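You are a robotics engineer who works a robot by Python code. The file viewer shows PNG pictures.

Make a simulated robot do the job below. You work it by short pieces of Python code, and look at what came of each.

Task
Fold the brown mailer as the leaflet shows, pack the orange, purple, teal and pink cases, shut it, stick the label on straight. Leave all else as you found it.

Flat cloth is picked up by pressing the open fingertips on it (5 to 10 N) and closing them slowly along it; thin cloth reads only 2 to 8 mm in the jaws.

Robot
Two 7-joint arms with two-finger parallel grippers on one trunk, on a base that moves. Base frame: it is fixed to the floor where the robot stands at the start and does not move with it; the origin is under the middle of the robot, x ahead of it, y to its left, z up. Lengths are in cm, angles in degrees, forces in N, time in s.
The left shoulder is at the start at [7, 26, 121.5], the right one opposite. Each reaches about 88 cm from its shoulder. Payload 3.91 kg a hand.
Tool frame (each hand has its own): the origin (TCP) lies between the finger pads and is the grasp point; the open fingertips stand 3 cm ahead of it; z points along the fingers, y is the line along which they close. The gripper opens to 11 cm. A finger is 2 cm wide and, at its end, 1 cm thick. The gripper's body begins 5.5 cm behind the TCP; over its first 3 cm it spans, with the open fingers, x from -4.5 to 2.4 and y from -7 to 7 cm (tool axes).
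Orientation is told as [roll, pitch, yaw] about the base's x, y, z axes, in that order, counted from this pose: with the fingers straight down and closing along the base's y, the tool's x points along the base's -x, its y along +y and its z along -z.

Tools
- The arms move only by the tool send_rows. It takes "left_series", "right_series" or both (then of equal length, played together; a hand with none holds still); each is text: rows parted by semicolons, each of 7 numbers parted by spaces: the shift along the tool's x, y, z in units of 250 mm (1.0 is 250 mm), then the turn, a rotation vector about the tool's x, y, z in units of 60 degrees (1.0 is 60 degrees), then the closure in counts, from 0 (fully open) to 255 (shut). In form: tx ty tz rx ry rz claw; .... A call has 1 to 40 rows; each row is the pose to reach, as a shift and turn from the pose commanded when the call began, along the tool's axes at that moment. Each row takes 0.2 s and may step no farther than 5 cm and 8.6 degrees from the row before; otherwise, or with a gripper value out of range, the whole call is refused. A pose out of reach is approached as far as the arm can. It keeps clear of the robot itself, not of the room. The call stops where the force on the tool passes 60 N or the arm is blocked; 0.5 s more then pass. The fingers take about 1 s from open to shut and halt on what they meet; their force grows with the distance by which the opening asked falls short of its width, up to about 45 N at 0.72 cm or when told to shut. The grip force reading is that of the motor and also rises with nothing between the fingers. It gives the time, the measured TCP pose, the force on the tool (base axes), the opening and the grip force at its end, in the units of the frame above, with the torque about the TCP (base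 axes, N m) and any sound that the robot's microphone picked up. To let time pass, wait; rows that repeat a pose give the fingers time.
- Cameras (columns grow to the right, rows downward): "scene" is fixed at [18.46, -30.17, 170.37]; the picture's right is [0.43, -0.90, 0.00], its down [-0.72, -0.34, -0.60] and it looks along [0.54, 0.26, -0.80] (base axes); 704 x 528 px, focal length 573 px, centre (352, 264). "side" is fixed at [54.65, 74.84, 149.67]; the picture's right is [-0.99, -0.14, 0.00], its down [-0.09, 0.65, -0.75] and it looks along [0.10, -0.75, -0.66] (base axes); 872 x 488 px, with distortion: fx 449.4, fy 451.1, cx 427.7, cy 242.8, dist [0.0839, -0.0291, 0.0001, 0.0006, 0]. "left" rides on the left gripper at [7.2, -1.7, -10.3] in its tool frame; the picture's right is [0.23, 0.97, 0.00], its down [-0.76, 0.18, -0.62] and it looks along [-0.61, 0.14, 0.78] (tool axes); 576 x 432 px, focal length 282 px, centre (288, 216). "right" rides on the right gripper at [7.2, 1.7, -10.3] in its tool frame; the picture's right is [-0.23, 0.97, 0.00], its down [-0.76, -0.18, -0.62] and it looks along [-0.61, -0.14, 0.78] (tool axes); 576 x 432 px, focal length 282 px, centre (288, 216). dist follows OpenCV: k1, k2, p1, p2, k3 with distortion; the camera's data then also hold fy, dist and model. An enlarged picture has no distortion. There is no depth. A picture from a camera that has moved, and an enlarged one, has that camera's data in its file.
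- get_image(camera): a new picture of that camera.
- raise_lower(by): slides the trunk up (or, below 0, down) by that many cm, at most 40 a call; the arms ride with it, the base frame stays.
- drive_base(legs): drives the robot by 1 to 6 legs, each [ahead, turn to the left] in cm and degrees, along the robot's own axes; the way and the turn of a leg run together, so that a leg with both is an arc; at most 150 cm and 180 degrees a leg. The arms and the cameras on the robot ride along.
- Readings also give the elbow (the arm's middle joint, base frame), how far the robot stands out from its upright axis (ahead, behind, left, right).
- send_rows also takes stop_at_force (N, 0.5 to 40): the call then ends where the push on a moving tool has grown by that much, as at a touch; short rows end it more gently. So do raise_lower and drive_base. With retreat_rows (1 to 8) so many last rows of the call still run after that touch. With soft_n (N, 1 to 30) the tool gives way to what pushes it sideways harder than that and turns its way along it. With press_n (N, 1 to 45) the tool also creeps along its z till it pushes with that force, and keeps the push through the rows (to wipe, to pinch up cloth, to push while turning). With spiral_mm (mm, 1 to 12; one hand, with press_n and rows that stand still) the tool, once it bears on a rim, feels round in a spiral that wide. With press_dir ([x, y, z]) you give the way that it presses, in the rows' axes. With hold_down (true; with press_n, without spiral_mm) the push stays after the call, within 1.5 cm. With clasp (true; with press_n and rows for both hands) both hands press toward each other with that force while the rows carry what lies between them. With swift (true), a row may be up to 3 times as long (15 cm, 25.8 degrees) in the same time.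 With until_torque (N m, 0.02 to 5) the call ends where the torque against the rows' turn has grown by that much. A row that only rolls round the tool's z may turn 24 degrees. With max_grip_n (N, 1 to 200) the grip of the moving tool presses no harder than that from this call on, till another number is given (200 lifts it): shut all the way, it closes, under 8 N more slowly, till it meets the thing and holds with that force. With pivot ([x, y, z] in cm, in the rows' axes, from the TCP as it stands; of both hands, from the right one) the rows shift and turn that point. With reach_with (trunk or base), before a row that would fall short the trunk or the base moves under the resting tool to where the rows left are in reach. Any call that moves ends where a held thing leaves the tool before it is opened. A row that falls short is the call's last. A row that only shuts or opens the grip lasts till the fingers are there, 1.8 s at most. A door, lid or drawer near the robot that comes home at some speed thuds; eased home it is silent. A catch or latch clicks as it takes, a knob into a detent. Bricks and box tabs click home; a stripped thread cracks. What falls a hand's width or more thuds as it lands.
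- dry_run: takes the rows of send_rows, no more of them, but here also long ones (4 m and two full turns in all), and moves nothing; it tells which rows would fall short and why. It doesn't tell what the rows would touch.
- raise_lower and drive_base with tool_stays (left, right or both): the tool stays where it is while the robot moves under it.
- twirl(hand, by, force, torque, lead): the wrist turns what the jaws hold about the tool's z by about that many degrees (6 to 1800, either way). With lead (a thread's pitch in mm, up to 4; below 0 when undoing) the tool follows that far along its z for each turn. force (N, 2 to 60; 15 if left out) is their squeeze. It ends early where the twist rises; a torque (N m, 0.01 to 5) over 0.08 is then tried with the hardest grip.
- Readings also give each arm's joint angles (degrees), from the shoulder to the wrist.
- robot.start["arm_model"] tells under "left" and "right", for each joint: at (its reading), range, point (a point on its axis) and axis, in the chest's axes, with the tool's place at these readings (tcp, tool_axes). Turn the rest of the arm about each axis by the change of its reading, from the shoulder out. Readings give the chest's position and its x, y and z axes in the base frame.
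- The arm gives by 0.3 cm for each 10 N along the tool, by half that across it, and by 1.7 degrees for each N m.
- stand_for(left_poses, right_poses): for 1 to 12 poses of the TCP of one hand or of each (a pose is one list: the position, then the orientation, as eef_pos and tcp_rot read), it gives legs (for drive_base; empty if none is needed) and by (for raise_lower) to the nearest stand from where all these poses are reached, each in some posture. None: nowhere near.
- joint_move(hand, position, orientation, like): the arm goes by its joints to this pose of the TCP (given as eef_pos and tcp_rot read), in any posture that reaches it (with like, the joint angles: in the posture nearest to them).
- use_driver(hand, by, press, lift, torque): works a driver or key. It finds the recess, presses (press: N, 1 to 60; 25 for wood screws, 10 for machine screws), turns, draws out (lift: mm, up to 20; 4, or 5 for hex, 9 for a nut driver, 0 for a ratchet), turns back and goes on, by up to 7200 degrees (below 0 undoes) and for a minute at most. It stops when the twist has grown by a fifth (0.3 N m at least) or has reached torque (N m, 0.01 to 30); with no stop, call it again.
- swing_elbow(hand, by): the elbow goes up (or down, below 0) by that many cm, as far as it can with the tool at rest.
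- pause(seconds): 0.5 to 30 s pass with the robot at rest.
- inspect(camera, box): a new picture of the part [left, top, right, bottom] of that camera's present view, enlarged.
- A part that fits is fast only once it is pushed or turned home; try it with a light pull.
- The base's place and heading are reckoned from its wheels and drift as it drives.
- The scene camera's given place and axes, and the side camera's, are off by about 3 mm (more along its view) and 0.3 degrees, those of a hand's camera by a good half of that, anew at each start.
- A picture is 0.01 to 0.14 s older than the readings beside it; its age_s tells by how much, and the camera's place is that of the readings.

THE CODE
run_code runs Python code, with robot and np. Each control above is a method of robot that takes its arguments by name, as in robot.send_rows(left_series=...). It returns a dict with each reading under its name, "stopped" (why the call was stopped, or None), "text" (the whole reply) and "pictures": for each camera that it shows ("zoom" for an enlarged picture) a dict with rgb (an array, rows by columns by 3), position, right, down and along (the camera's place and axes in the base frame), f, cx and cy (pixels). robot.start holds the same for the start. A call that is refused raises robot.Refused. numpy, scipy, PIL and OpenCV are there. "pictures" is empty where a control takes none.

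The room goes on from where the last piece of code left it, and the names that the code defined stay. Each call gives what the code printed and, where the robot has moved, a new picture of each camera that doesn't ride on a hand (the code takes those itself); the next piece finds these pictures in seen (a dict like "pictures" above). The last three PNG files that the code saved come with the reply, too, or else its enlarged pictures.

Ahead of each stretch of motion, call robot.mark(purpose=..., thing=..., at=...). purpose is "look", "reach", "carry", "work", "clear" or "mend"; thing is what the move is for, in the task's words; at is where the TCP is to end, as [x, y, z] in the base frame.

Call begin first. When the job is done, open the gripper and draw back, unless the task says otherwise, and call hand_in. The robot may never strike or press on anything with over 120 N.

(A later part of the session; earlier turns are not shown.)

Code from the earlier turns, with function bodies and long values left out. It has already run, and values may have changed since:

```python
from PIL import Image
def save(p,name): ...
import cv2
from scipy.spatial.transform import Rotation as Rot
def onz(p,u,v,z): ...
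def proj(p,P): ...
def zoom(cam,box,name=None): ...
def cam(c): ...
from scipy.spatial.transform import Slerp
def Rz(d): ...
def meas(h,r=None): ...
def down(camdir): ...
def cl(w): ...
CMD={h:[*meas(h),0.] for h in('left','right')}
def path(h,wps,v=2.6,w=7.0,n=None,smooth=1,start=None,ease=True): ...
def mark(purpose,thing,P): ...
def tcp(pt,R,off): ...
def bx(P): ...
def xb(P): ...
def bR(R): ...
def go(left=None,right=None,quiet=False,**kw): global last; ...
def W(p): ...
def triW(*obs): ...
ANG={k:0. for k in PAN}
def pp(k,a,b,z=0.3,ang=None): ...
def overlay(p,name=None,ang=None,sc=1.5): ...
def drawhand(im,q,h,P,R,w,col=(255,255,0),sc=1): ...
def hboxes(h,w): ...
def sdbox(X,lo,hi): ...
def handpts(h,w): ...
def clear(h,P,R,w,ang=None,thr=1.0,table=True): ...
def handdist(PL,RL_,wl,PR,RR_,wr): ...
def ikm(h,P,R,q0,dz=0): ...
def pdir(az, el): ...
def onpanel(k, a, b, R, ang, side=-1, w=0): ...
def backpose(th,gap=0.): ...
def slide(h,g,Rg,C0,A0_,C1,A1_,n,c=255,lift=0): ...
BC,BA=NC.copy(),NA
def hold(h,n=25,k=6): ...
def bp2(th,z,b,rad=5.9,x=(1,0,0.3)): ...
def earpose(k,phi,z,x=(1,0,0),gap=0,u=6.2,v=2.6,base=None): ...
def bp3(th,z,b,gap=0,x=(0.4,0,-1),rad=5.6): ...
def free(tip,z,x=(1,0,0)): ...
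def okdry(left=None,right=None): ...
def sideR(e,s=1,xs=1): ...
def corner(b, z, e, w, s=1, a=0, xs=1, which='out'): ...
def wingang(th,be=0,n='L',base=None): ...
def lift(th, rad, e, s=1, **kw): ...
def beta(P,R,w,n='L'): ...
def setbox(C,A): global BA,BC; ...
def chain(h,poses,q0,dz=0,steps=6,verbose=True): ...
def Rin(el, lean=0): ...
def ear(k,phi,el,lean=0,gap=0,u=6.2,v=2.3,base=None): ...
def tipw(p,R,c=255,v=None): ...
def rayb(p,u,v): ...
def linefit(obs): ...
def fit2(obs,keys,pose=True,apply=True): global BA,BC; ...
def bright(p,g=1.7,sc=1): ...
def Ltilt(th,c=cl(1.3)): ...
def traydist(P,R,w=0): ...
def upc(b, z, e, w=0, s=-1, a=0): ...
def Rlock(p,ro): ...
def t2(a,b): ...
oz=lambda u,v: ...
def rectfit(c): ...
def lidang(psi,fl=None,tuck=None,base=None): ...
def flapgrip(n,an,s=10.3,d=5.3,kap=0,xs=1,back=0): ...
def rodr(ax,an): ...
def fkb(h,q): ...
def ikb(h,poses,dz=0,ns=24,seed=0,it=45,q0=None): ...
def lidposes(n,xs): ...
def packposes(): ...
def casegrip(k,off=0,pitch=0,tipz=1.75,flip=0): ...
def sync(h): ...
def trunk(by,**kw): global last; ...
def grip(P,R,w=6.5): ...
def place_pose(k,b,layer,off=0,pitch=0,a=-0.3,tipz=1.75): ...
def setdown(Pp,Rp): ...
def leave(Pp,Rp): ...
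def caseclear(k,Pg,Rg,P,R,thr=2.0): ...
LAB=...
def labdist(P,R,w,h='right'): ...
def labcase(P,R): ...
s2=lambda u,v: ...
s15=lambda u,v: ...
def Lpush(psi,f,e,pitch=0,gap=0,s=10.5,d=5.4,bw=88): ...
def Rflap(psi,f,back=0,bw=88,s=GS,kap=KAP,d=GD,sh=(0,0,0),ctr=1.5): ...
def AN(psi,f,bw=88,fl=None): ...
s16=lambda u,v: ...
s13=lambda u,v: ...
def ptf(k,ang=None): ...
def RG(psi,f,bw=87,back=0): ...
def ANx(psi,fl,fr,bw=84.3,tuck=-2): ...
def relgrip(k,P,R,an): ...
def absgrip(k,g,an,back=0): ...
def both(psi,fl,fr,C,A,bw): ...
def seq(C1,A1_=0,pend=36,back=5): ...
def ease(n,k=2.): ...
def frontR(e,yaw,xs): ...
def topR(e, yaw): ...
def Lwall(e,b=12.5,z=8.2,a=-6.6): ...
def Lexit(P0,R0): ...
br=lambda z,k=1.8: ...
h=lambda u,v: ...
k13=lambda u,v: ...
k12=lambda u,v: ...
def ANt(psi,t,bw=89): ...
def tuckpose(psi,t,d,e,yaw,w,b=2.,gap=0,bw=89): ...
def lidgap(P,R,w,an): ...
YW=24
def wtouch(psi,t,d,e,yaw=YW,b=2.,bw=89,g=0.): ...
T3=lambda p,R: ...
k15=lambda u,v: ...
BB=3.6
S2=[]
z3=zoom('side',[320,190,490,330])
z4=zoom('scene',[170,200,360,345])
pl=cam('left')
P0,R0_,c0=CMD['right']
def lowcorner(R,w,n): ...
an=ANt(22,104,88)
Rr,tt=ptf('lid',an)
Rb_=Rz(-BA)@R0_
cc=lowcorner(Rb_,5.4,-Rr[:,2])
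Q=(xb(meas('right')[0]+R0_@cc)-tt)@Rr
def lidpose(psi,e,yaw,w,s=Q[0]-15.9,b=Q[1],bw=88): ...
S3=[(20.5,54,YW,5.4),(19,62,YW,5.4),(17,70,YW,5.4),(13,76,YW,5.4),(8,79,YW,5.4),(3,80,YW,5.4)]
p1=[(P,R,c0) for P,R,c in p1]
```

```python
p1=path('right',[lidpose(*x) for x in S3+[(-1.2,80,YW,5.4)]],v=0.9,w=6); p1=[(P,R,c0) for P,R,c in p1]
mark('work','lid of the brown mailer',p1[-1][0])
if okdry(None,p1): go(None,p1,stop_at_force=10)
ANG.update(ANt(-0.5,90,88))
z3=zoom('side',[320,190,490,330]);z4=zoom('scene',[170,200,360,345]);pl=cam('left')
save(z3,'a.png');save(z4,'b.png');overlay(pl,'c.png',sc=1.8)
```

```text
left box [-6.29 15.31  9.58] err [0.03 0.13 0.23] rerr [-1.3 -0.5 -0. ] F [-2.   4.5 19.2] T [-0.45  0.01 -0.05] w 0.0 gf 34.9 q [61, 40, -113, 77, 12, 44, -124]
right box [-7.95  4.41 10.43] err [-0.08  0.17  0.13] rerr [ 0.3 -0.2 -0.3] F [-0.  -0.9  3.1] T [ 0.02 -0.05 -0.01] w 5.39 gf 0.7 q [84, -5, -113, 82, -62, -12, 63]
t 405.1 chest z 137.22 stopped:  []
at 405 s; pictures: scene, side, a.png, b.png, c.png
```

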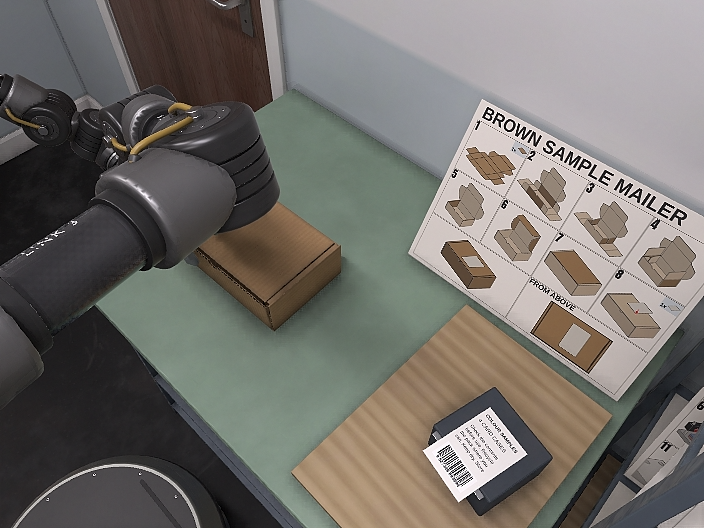

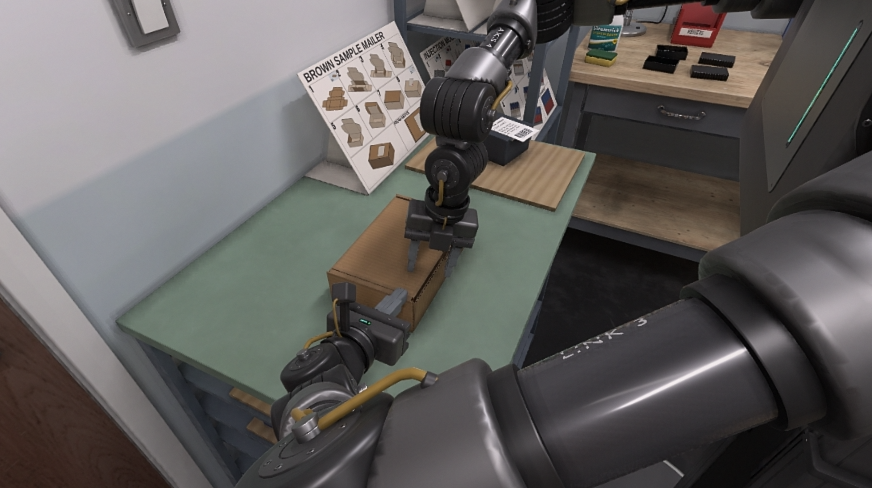

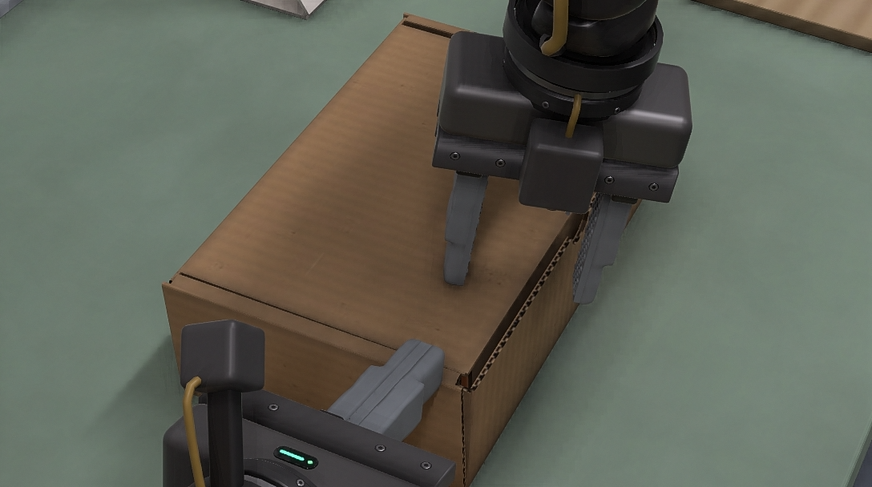

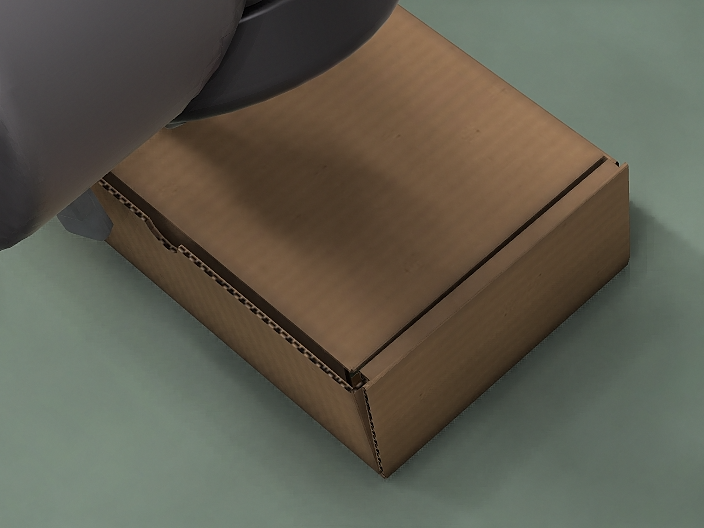

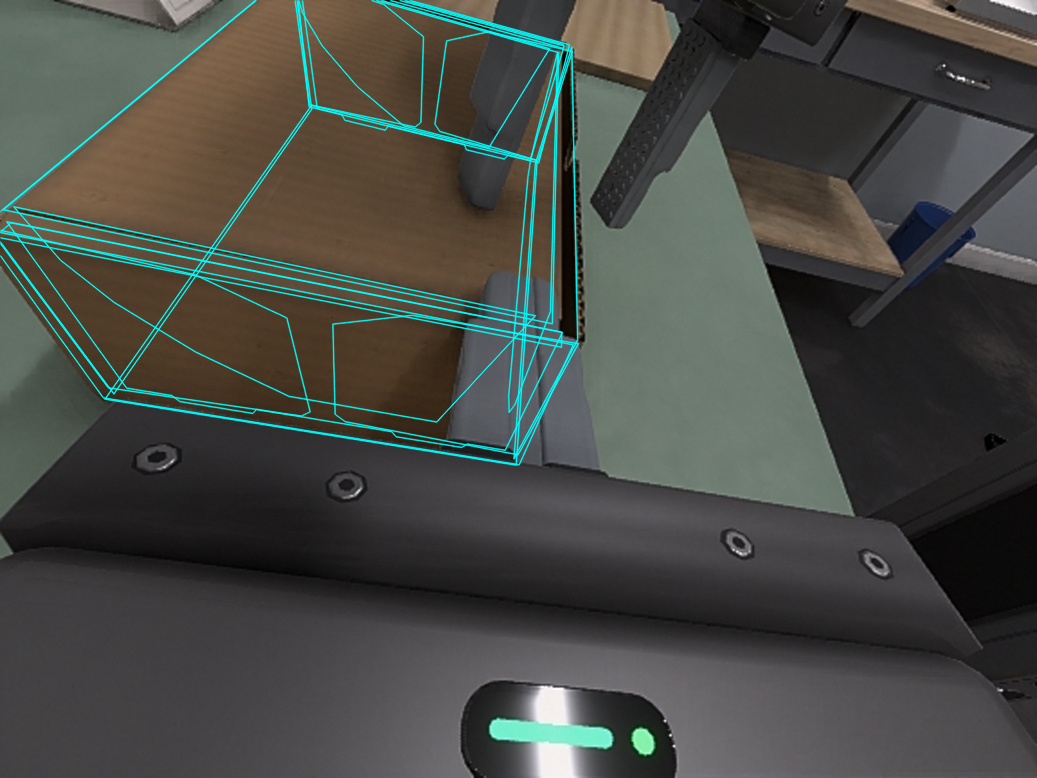

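```python
P0,R0_,c0=CMD['right']
p1=[(P0-[0,0,0.2*k],R0_,c0) for k in(1,2,3)]
mark('work','lid of the brown mailer',p1[-1][0])
go(None,p1,stop_at_force=6)
z1=zoom('scene',[505,280,625,385],'a.png'); z2=zoom('scene',[405,375,565,520],'b.png'); z3=zoom('side',[455,100,550,175],'c.png')
```

```text
left box [-6.29 15.31  9.58] err [0.03 0.13 0.23] rerr [-1.3 -0.5 -0. ] F [-1.8  4.9 18.9] T [-0.45  0.01 -0.04] w 0.0 gf 34.5 q [61, 40, -113, 77, 12, 44, -124]
right box [-7.75  4.26 10.19] err [-0.02 -0.01  0.08] rerr [ 0.2 -0.2 -0.4] F [-0.9 -0.6  2.6] T [-0.03 -0.07 -0.01] w 5.39 gf 0.0 q [83, -5, -113, 82, -62, -12, 62]
t 406.5 chest z 137.21 stopped: stopped in row 3 (right hand): the force on the tool changed by as much as was asked; the commanded pose now l []
at 406 s; pictures: scene, side, a.png, b.png, c.png
```

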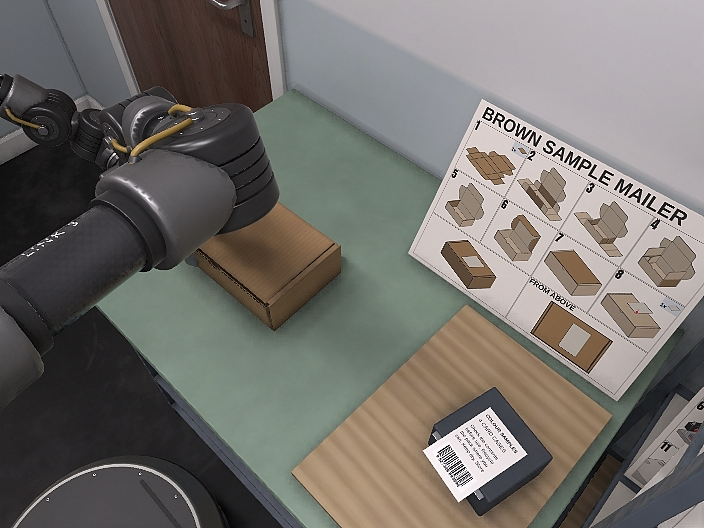

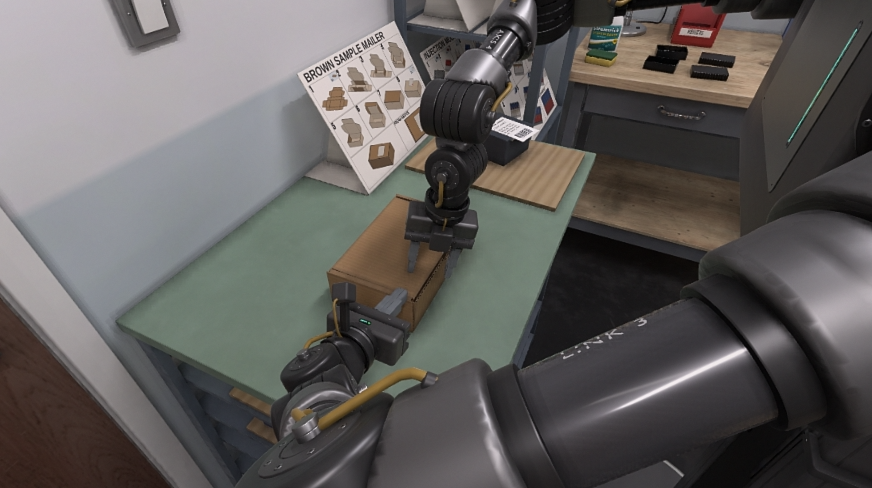

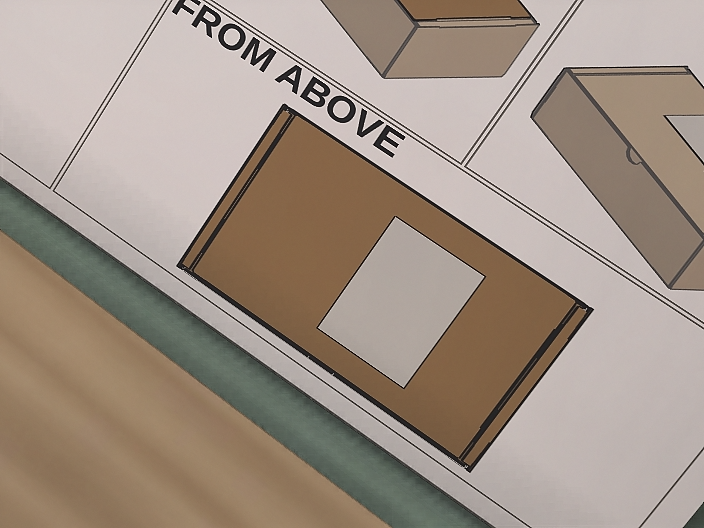

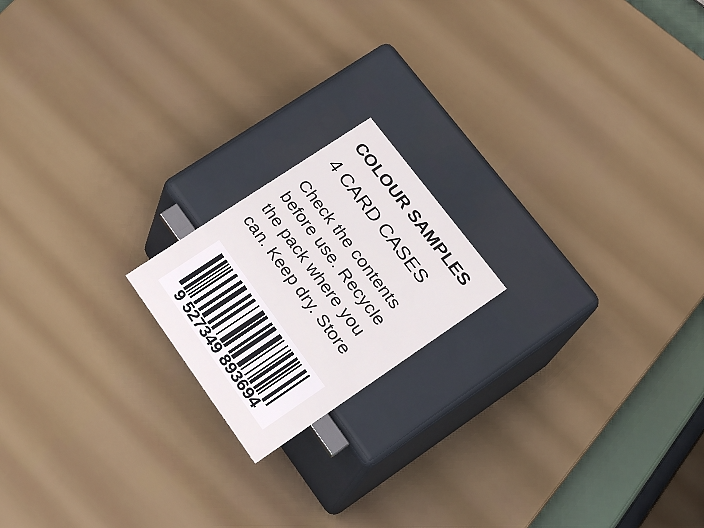

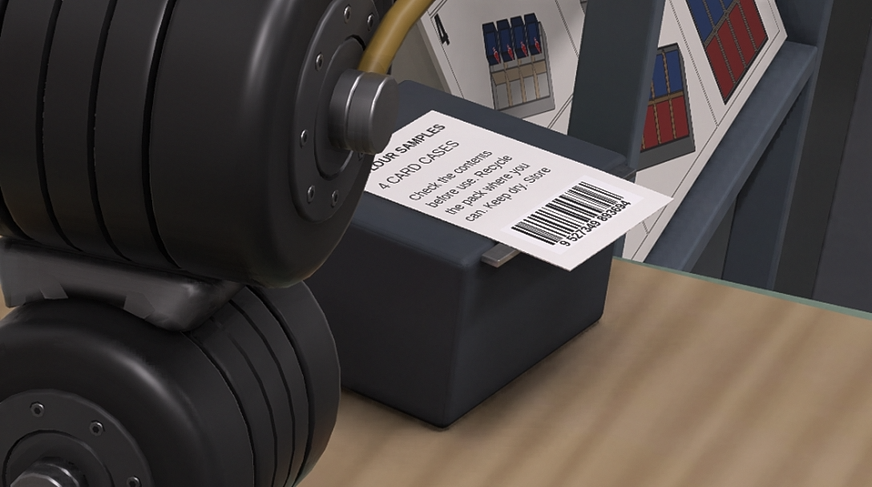

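```python
Hh=cv2.getPerspectiveTransform(np.float32([(284,104),(593,310),(470,471),(178,266)]),np.float32([(8.25,13.05),(8.25,-13.05),(-8.25,-13.05),(-8.25,13.05)]))
Lq=cv2.perspectiveTransform(np.float32([[(395,216),(485,277),(404,388),(317,327)]]),Hh)[0]; print(Lq.round(2),Lq.mean(0))
M=np.array([[0,-30,450],[-30,0,300],[0,0,1.]])@Hh
Image.fromarray(cv2.warpPerspective(np.asarray(z1['rgb']).astype(np.uint8),M,(900,600),flags=cv2.INTER_CUBIC)).save('a.png')
z5=zoom('scene',[590,275,704,360],'b.png'); z6=zoom('scene',[425,225,510,300],'c.png')
for uv2,uv3 in[((126,276),(572,271)),((256,463),(673,199)),((506,289),(434,110))]:
    print(triW((z2,*uv2),(z3,*uv3)) if False else None)
```

```text
[[ 5.69  1.86]
 [ 5.66 -5.79]
 [-5.69 -5.8 ]
 [-5.66  1.88]] [ 5.0652027e-04 -1.9613533e+00]
None
None
None
at 406 s; pictures: a.png, b.png, c.png
```

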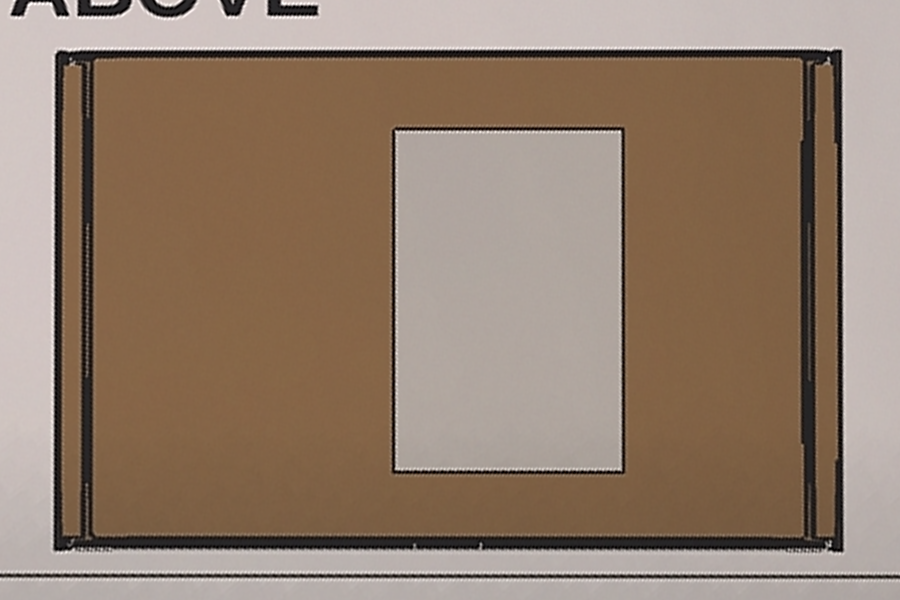

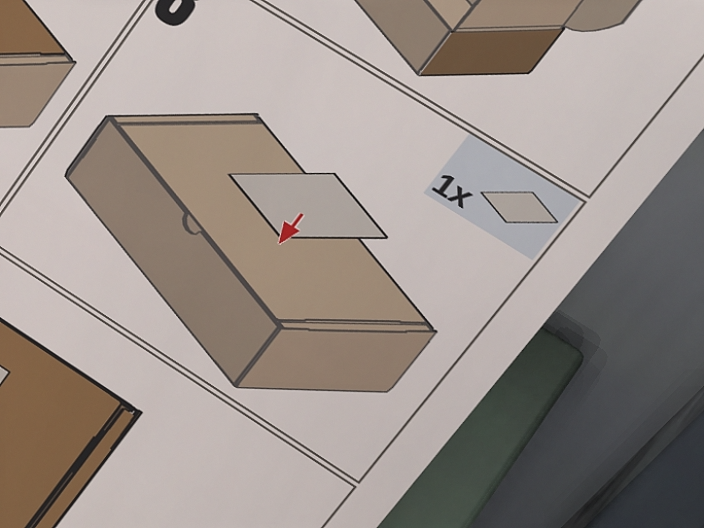

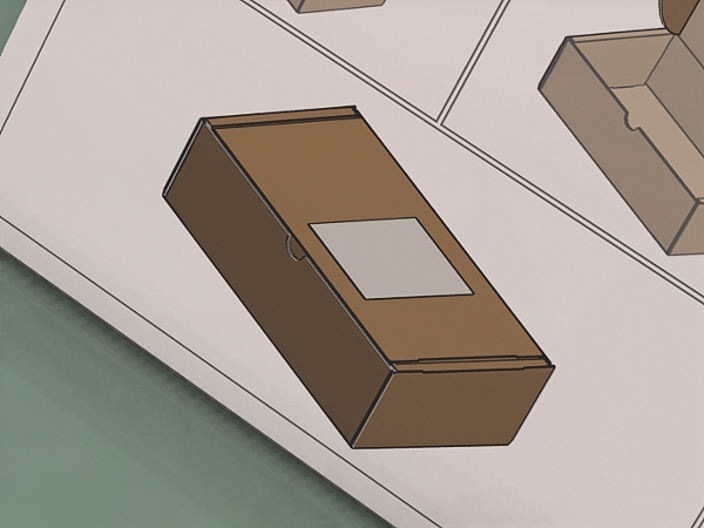

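```python
for nm,uv2,uv3 in[('near-left',(126,276),(572,271)),('near-right',(256,463),(673,199)),('far-right',(506,289),(434,110)),('bar-left-front',(161,214),(498,263)),('bar-left-back',(176,204),(482,257))]:
    print(nm,triW((z2,*uv2),(z3,*uv3)))
print(LAB)
for uv in[(126,276),(256,463),(506,289),(371,118),(161,214),(176,204),(334,455),(349,444)]: print(uv,np.round(onz(W(z2),*uv,8.4),2))
```

```text
near-left (array([ -4.87, -46.09,   8.4 ]), [0.04, 0.04])
near-right (array([ -6.74, -53.44,   8.34]), [0.01, 0.01])
far-right (array([  4.18, -56.37,   8.5 ]), [0.03, 0.03])
bar-left-front (array([ -2.15, -45.56,   8.33]), [0.02, 0.02])
bar-left-back (array([ -1.46, -45.73,   8.34]), [0.02, 0.02])
[[  6.18 -49.03   8.5 ]
 [  4.25 -56.4    8.45]
 [ -6.72 -53.43   8.35]
 [ -4.81 -46.06   8.4 ]]
(126, 276) [ -4.83 -46.09   8.4 ]
(256, 463) [ -6.77 -53.44   8.4 ]
(506, 289) [  4.27 -56.37   8.4 ]
(371, 118) [  6.27 -49.03   8.4 ]
(161, 214) [ -2.15 -45.57   8.4 ]
(176, 204) [ -1.47 -45.74   8.4 ]
(334, 455) [ -4.7  -55.24   8.4 ]
(349, 444) [ -4.05 -55.4    8.4 ]
at 406 s; pictures: none, as the robot has not moved
```

```python
LN=np.array([-5.80,-49.77,8.37]); LH=-14.8; lu=Rz(LH)@[1,0,0]; lv=Rz(LH)@[0,1,0]
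def labgrip(e,dy,xs,depth=1.5,lat=0,back=0):
    R=frontR(e,LH+dy,xs); return LN+depth*lu+lat*lv-(3+back)*R[:,2],R
for xs in(-1,1):
  for dy in(-20,0,20,35,50):
    for e in(3,):
        pk=[labgrip(e,dy,xs),labgrip(e,dy,xs,back=5)]
        Rp=bR(frontR(e+6,dy,xs)); Pp=bx((-4.2,-2,9.5))-3*Rp[:,2]
        m,q=ikb('right',pk+[(Pp,Rp),(Pp+[0,0,4],Rp),(Pp-4*Rp[:,2],Rp)]); print(xs,dy,e,m,q[0],q[2])
```

```text
-1 -20 3 [15  3  5  4  3] [ -5  32 -37  94  69 -18 -63] [  5 -18 -52  74  73  -3 -93]
-1 0 3 [35 22 23 23 22] [-13  43 -31  95  49  -6 -49] [  7   0 -62  90  60 -16 -90]
-1 20 3 [40 41 40 38 39] [-11  56 -40  88  44  10 -33] [ 12  17 -66  99  40 -20 -75]
-1 35 3 [51 44 46 38 39] [ -9  58 -37  79  33  29 -29] [ 31  29 -89  98  38 -18 -53]
-1 50 3 [64 56 49 42 44] [ -2  58 -36  68  20  50 -30] [ 39  34 -93  95  26  -4 -43]
1 -20 3 [ 7 12  5 -5  4] [  0  37 -49  92  77 -23 120] [  5 -18 -51  74  72  -2  86]
1 0 3 [35 18 22 22 22] [-13  43 -31  95  49  -6 131] [  4  -1 -57  91  56 -14  88]
1 20 3 [28 26 41 38 39] [-15  53 -31  88  37  12 144] [ 14  18 -70  98  43 -21 107]
1 35 3 [15 13 45 38 39] [ -2  61 -52  77  44  26 157] [ 19  27 -69  99  25 -14 119]
1 50 3 [22 16 48 41 43] [ -2  58 -36  68  20  50 150] [ 14  26 -46  96 -10  -2 117]
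at 406 s; pictures: none, as the robot has not moved
```

```python
sync('right') if False else None
P0,R0_,c0=CMD['right']; DY=15
Pp,Rp=labgrip(2,DY,-1,back=4.0)
TW=lambda p,R:tcp(np.array(p,float),R,(0,0,3))
Ra=frontR(72,23,-1);Rb=frontR(42,12,-1);Rc=frontR(12,3,-1)
wps=[(P0+[-0.2,0,2.2],R0_,c0,1.3),(TW((-5.5,-2,14),Ra),Ra,cl(5)),(TW((-8.5,-24,15),Rb),Rb,cl(3.5)),(TW((-10.5,-45,10.5),Rc),Rc,cl(2.4)),(Pp,Rp,cl(2.2),1.8)]
pe=path('right',wps,v=3.6,w=7.5)
anC=ANt(0,90,88)
for i,(P,R,c) in enumerate(pe):
    w=11*(1-c/255); print(i,(P+3*R[:,2]).round(1),round(w,1),clear('right',P,R,w,anC,thr=1.5),labdist(P,R,w),traydist(P,R,w))
print(okdry(None,pe+[labgrip(2,DY,-1)+(cl(2.2),)]))
```

```text
0 [-3.2  3.4  7.6] 5.4 {'front': (0.8, 'tip+'), 'lid': (-0.0, 'tip-')} (39.6, 'cam') (31.2, 29.8)
1 [-3.3  3.3  8.5] 5.4 {'front': (0.8, 'tip+'), 'lid': (0.9, 'tip-')} (39.7, 'cam') (31.5, 30.2)
2 [-3.8  2.3 10. ] 5.4 {} (39.2, 'cam') (31.4, 30.4)
3 [-4.6  0.3 12. ] 5.2 {} (37.7, 'cam') (30.4, 29.8)
4 [-5.4 -2.5 13.5] 5.0 {} (35.6, 'cam') (28.8, 28.6)
5 [-6.  -5.6 14.1] 4.8 {} (32.9, 'cam') (26.5, 26.7)
6 [-6.4 -9.  14.2] 4.5 {} (30.0, 'cam') (23.9, 23.7)
7 [ -6.9 -12.4  14.4] 4.3 {} (27.3, 'cam') (21.4, 20.9)
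8 [ -7.3 -15.9  14.6] 4.1 {} (24.9, 'cam') (19.3, 18.2)
9 [ -7.8 -19.3  14.7] 3.8 {} (22.9, 'cam') (16.8, 15.7)
10 [ -8.3 -22.7  14.8] 3.6 {} (21.1, 'cam') (13.9, 13.5)
11 [ -8.6 -26.1  14.4] 3.4 {} (19.6, 'cam') (11.1, 11.5)
12 [ -9.  -29.5  13.8] 3.2 {} (16.6, 'tip+') (8.4, 9.9)
13 [ -9.3 -32.9  13. ] 3.0 {} (13.4, 'tip+') (6.3, 9.0)
14 [ -9.6 -36.3  12.3] 2.9 {} (10.5, 'tip+') (5.4, 8.3)
15 [ -9.9 -39.7  11.6] 2.7 {} (7.9, 'tip+') (4.7, 7.3)
16 [-10.2 -42.8  10.9] 2.5 {} (6.2, 'tip+') (4.0, 5.8)
17 [-10.1 -45.4  10.3] 2.4 {} (5.2, 'tip+') (3.4, 4.5)
18 [ -9.6 -47.1   9.7] 2.3 {} (4.2, 'tip+') (2.6, 3.4)
19 [ -9.  -48.6   9.1] 2.3 {} (3.3, 'tip+') (1.9, 2.4)
20 [ -8.6 -49.6   8.7] 2.2 {} (2.6, 'tip+') (1.3, 1.7)
21 [ -8.3 -50.2   8.5] 2.2 {} (2.4, 'tip+') (1.0, 1.3)
True
at 406 s; pictures: scene, side
```

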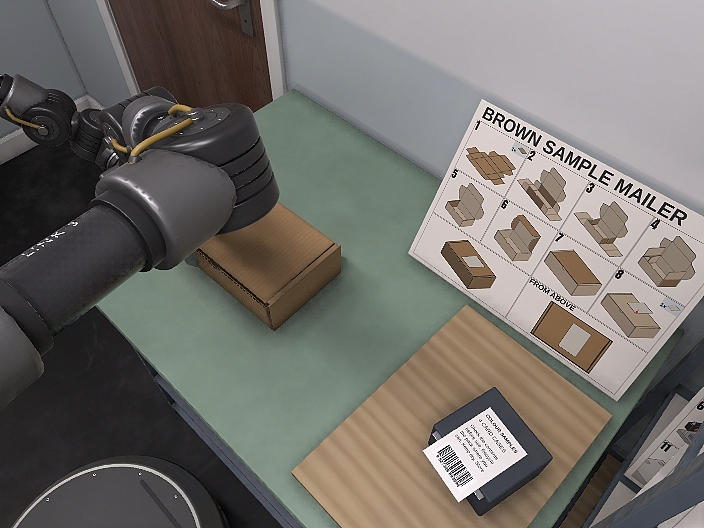

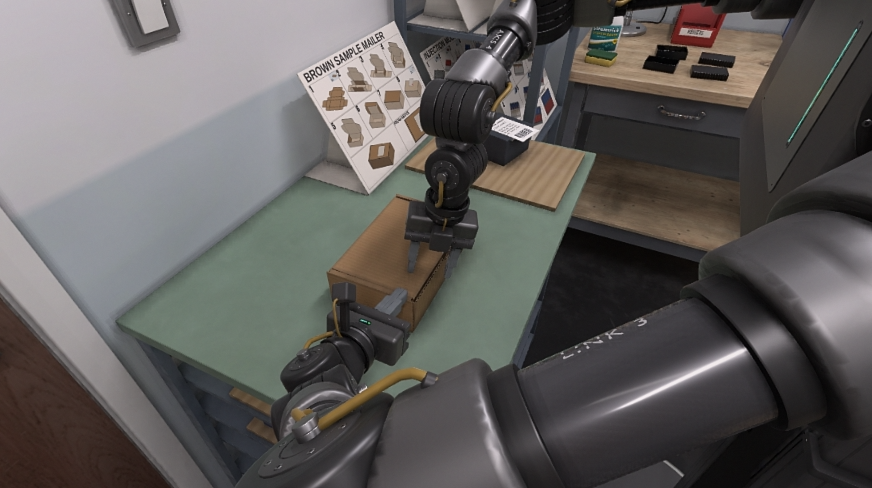

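```python
p1=path('right',[(P0+[-0.2,0,2.6],R0_,c0)],v=1.3)
mark('clear','lid of the brown mailer',p1[-1][0])
go(None,p1)
z3=zoom('side',[320,190,490,330]);z4=zoom('scene',[170,200,360,345]);pl=cam('left')
save(z3,'a.png');save(z4,'b.png');overlay(pl,'c.png',sc=1.8)
```

```text
left box [-6.29 15.31  9.58] err [0.03 0.13 0.23] rerr [-1.3 -0.5 -0.1] F [-1.3  3.9 20.3] T [-0.48  0.01 -0.08] w 0.0 gf 34.7 q [61, 40, -113, 77, 12, 44, -124]
right box [-8.16  4.42 12.68] err [-0.24  0.14 -0.03] rerr [ 0.3 -0.1 -0.4] F [ 0.3 -0.1  0.1] T [ 0.02 -0.02  0.01] w 5.39 gf 0.1 q [86, -5, -111, 85, -65, -11, 65]
t 407.8 chest z 137.22 stopped:  []
at 408 s; pictures: scene, side, a.png, b.png, c.png
```

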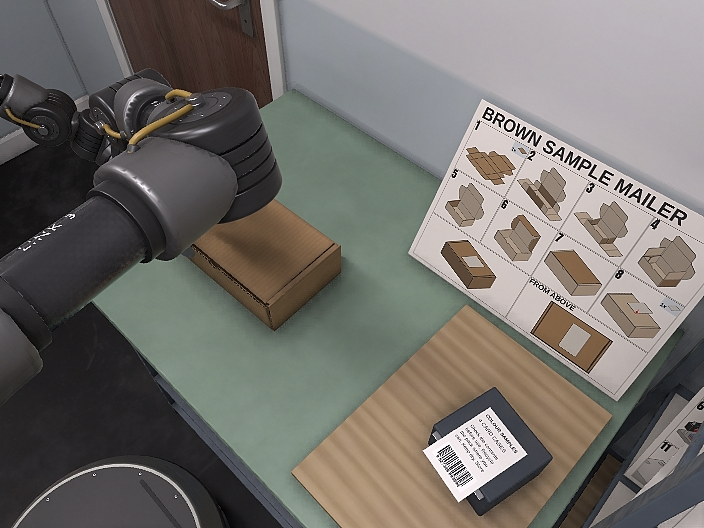

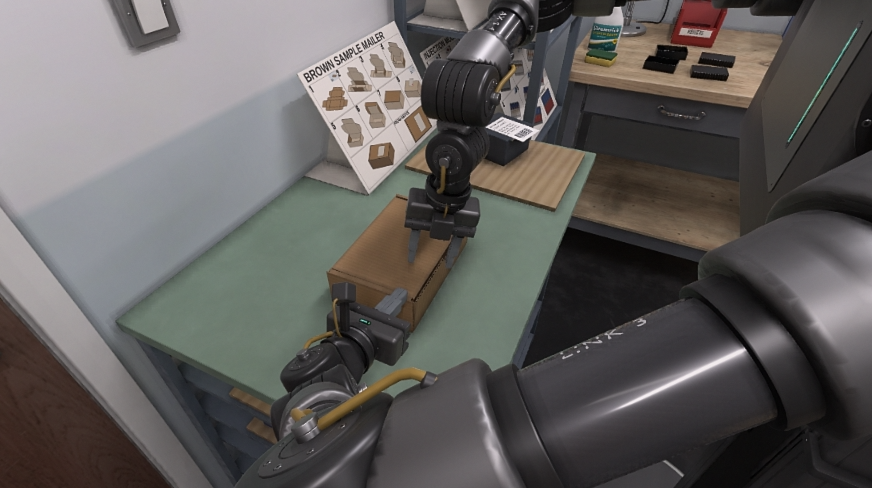

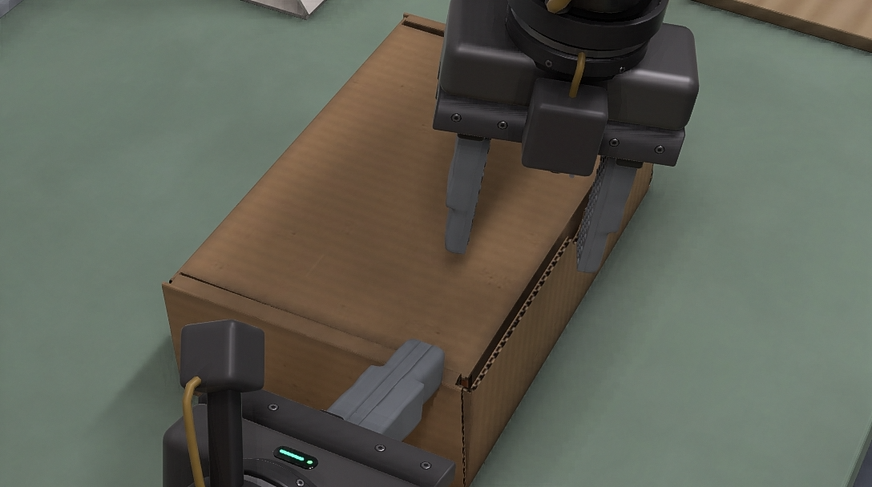

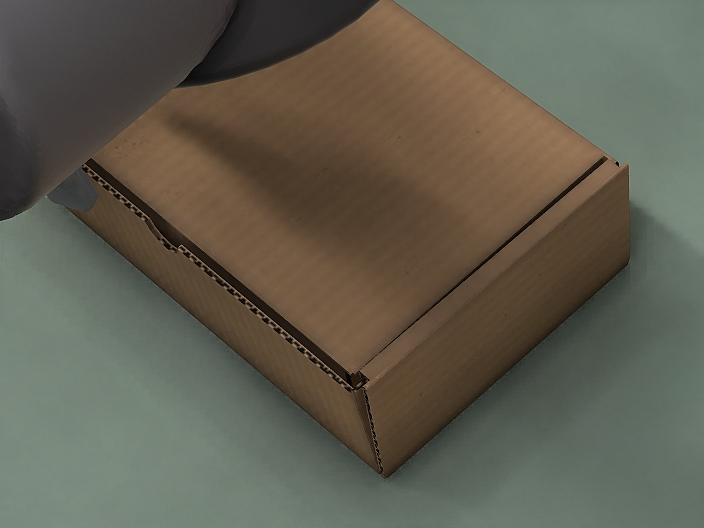

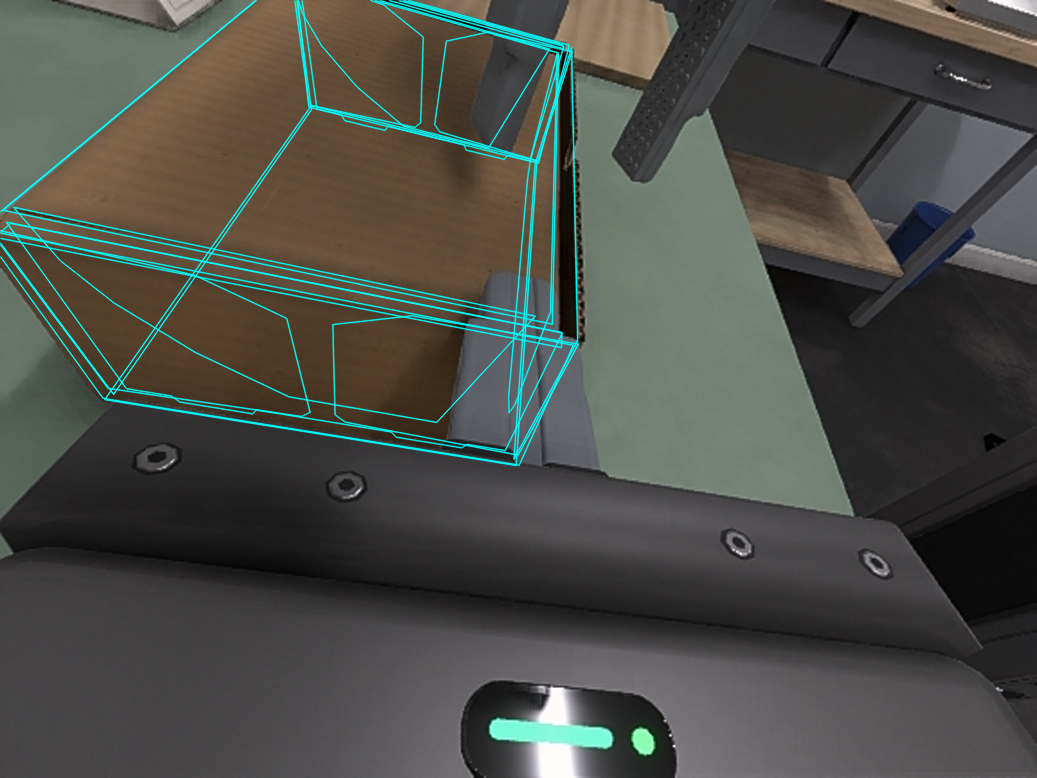

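```python
P0,R0_,c0=CMD['right']
wps=[(TW((-5.5,-4,14),Ra),Ra,cl(5)),(TW((-8.5,-24,15),Rb),Rb,cl(3.5)),(TW((-10.5,-45,10.5),Rc),Rc,cl(2.4)),(Pp,Rp,cl(2.2),1.8)]
pe=path('right',wps,v=3.6,w=7.5)
PL0,RL0,_=CMD['left']; RLd=bR(down(0)); sl=Slerp([0,1],Rot.from_matrix([RL0,RLd]))
print(np.degrees(Rot.from_matrix(RLd@RL0.T).magnitude()))
wl=[(PL0+[0,0.5,2.2],RL0,255,1.2),(T3((-3,13,14),sl(0.35).as_matrix()),sl(0.35).as_matrix(),255),(T3((4.5,-1,15.5),RLd),RLd,cl(4))]
pL=path('left',wl,v=2.6,w=7.5,n=len(pe))
print(len(pe),len(pL))
for i,((P,R,c),(P2,R2,c2)) in enumerate(zip(pe,pL)):
    w=11*(1-c/255);w2=11*(1-c2/255); print(i,clear('right',P,R,w,anC,thr=1.5),xb(P2+3*R2[:,2]).round(1),clear('left',P2,R2,w2,anC,thr=1.5),handdist(P2,R2,w2,P,R,w))
print(okdry(pL,pe))
print(ikb('left',[(T3(p,RLd),RLd) for p in[(4.5,-2,15.5),(4.5,-2,8),(-5,-2,8)]]))
```

```text
111.51026715511895
20 20
0 {} [-6.3 12.4  9. ] {'front': (1.1, 'tip+'), 'lid': (0.7, 'tip+'), 'tuck': (1.2, 'tip+'), 'efL': (0.2, 'tip+'), 'outL': (-0.0, 'tip-'), 'topL': (-0.1, 'tip-'), 'inL': (0.3, 'tip+'), 'flL': (0.7, 'tip+')} 6.5
1 {} [-6.3 12.6  9.7] {'front': (1.3, 'tip+'), 'lid': (1.2, 'tip+'), 'efL': (0.9, 'tip+'), 'outL': (0.6, 'tip-'), 'topL': (0.6, 'tip-'), 'inL': (0.9, 'tip+'), 'flL': (1.2, 'tip+')} 8.7
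2 {} [-6.2 12.7 10.7] {} 11.8
3 {} [-5.7 12.8 11.3] {} 15.0
4 {} [-5.1 12.8 11.9] {} 18.4
5 {} [-4.5 12.8 12.5] {} 22.0
6 {} [-3.9 12.9 13.1] {} 25.6
7 {} [-3.3 12.8 13.6] {} 29.2
8 {} [-2.6 12.2 13.9] {} 32.3
9 {} [-1.8 11.1 14.1] {} 34.8
10 {} [-1.   9.7 14.2] {} 37.0
11 {} [-0.2  8.4 14.3] {} 39.2
12 {} [ 0.5  7.1 14.4] {} 41.5
13 {} [ 1.2  5.7 14.5] {} 43.4
14 {} [ 1.9  4.4 14.7] {} 45.2
15 {} [ 2.6  3.1 14.8] {} 46.1
16 {} [ 3.3  1.7 15. ] {} 46.2
17 {} [ 3.8  0.5 15.2] {} 46.1
18 {} [ 4.2 -0.5 15.4] {} 46.1
19 {} [ 4.5 -1.  15.5] {} 46.1
True
(array([ 3, -1, 14]), array([[  95,  -20, -136,   42,  -57,   37,  -18],
       [  84,  -24, -145,   29,  -52,   40,  -18],
       [  84,   -9, -113,   66,  -68,    4,  -12]]))
at 408 s; pictures: scene, side
```

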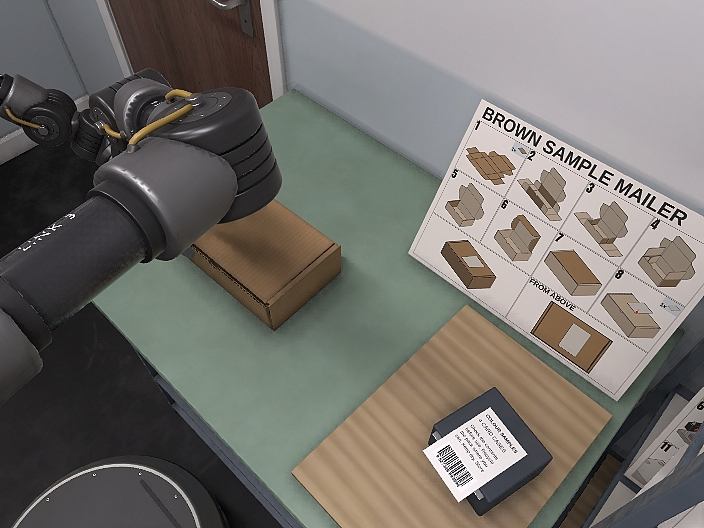

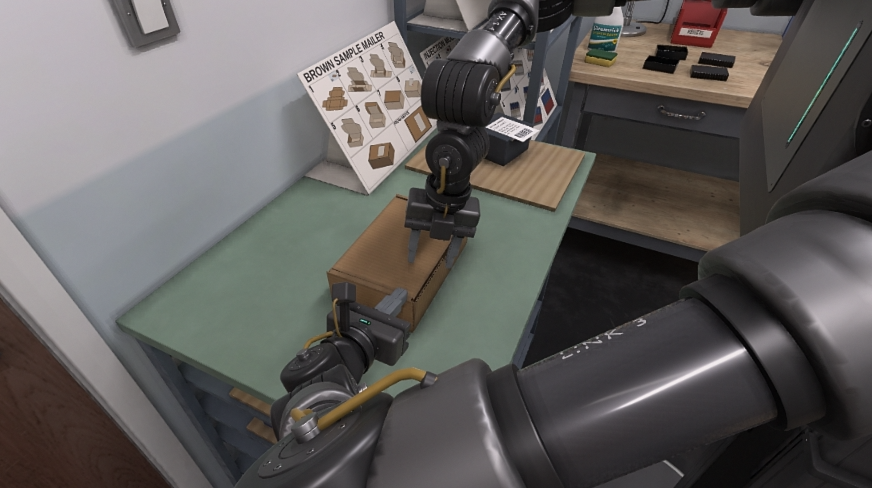

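```python
for e in(75,68,60):
    for yaw in(0,-15,-30):
        R=bR(topR(e,yaw)); m,q=ikb('left',[(T3(p,R),R) for p in[(4.5,-2,15.5),(4.8,-2,8),(-5,-2,8),(4.8,-4.5,8)]]); print(e,yaw,m,q[1])
```

```text
75 0 [14 13 16 10] [  78  -10 -101   49  -68  -16  -31]
75 -15 [18 16 19 13] [  79   -7 -104   54  -64  -13  -43]
75 -30 [20 19 23 15] [  80   -4 -105   56  -60   -9  -58]
68 0 [16 17 16 13] [ 75  -6 -98  58 -67 -29 -28]
68 -15 [21 21 21 18] [  78   -2 -102   64  -60  -23  -40]
68 -30 [25 24 26 21] [  78    1 -102   67  -55  -19  -57]
60 0 [16 19 14 17] [ 74  -4 -98  66 -65 -40 -24]
60 -15 [23 25 22 22] [ 72   2 -95  72 -58 -39 -44]
60 -30 [29 30 30 26] [ 73   7 -97  75 -50 -31 -61]
at 408 s; pictures: none, as the robot has not moved
```

```python
RLd=bR(topR(62,-12)); sl=Slerp([0,1],Rot.from_matrix([RL0,RLd]))
wl=[(PL0+[0,0.5,2.2],RL0,255,1.2),(T3((-3,12,14),sl(0.35).as_matrix()),sl(0.35).as_matrix(),255),(T3((4.5,-0.5,15.5),RLd),RLd,cl(3.5))]
pL=path('left',wl,v=2.6,w=7.5,n=len(pe))
print(min(handdist(a[0],a[1],0,b[0],b[1],5) for a,b in zip(pL,pe)),[clear('left',a[0],a[1],2,anC,thr=1.5) for a in pL[2:]])
mark('reach','label',labgrip(2,DY,-1)[0])
if okdry(pL,pe): go(pL,pe)
pl=cam('left');pr=cam('right')
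save(pl,'a.png'); Image.fromarray(cv2.resize(br(pr,1.3),None,fx=2,fy=2,interpolation=cv2.INTER_CUBIC)).save('b.png')
```

```text
6.5 [{'front': (1.3, 'tip+'), 'outL': (1.2, 'tip-'), 'topL': (1.2, 'tip-'), 'inL': (1.4, 'tip+')}, {}, {}, {}, {}, {}, {}, {}, {}, {}, {}, {}, {}, {}, {}, {}, {}, {}]
left box [ 3.19 -0.15 17.5 ] err [ 0.06  0.05 -0.65] rerr [0.  0.1 0.1] F [-0.5  0.2 -0.2] T [-0.    0.01 -0.01] w 3.49 gf 0.0 q [85, 2, -102, 80, -66, -29, -26]
right box [-17.11 -48.68   8.38] err [-0.47  0.23 -0.23] rerr [ 0.1  0.3 -0.3] F [-0.9  0.3  0.4] T [-0.01 -0.03  0.05] w 2.19 gf 0.1 q [-26, 46, -19, 95, 35, 12, -44]
t 415.8 chest z 137.42 stopped:  []
at 416 s; pictures: scene, side, a.png, b.png
```

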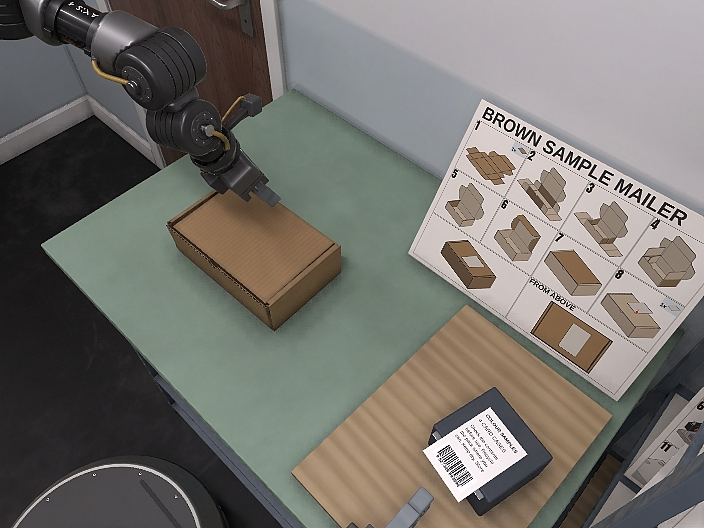

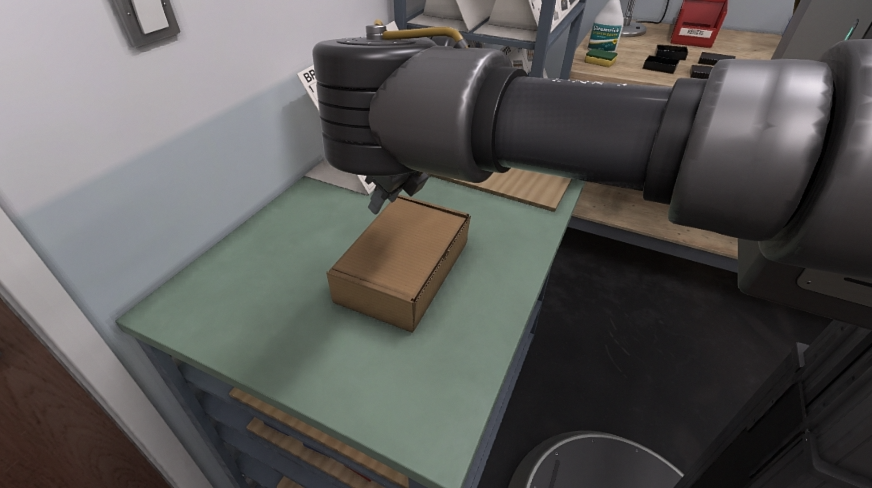

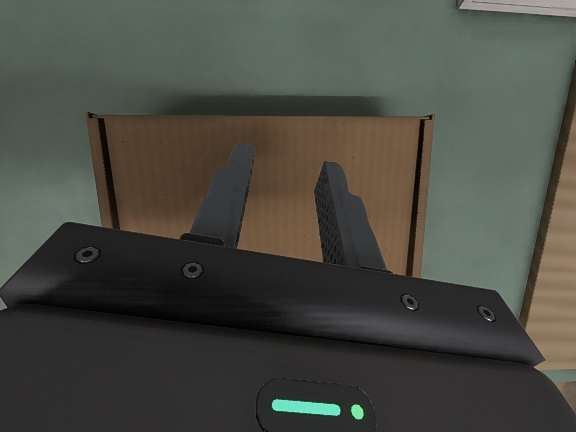

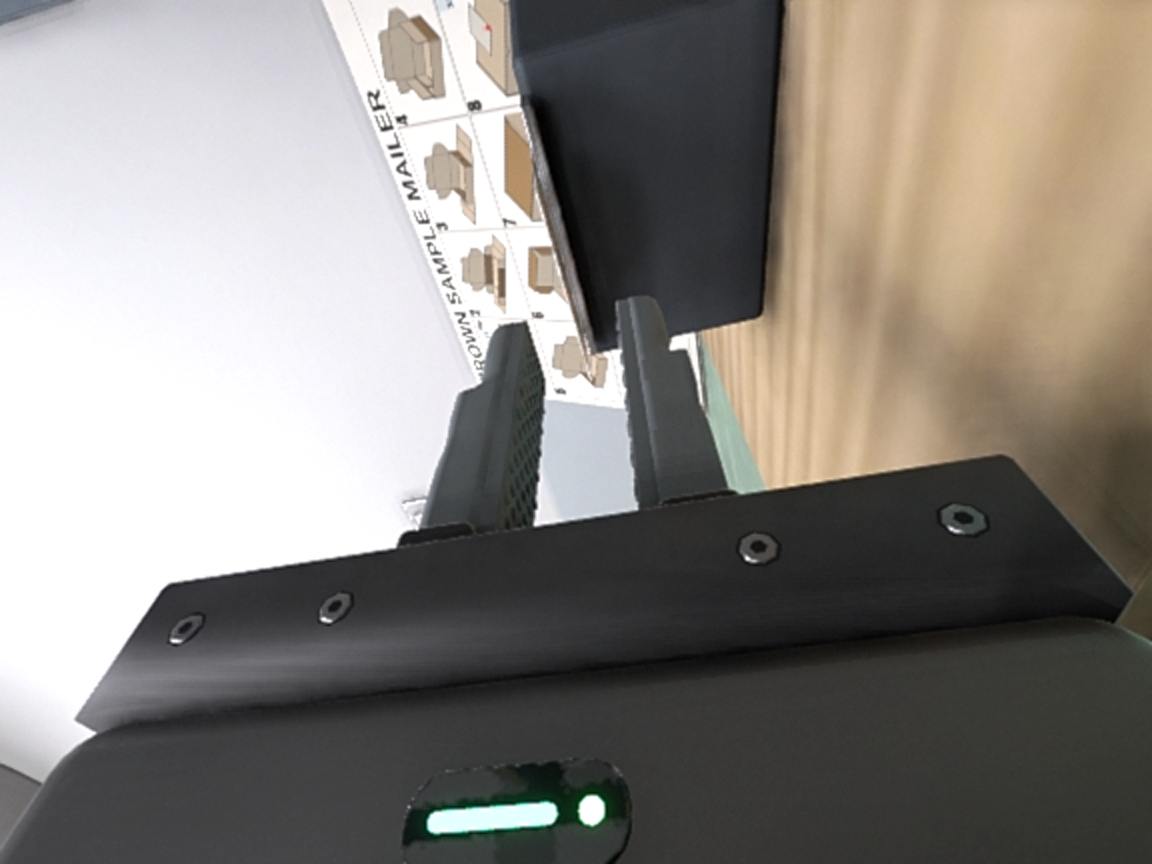

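```python
sync('left');sync('right')
z1=zoom('right',[220,20,380,200]); z2=zoom('scene',[380,390,560,528],'b.png')
im=cv2.resize(br(z1,1.6),None,fx=2,fy=2,interpolation=cv2.INTER_CUBIC); q=W(z1)
for p_,col in[([-4.87,-46.09,8.4],(255,0,0)),([-6.74,-53.44,8.34],(255,0,0)),([-2.15,-45.56,8.33],(0,255,0)),([-4.7,-55.24,8.33],(0,255,0))]:
    uv=proj(q,np.array([p_]))[0]*2; cv2.circle(im,tuple(int(x) for x in uv),4,col,1)
Image.fromarray(im).save('a.png'); print(meas('right')[0],q['position'])
```

```text
[-11.81428209 -49.94531148   8.38      ] [-22.2557478  -57.35453504   7.28      ]
at 416 s; pictures: b.png, a.png
```

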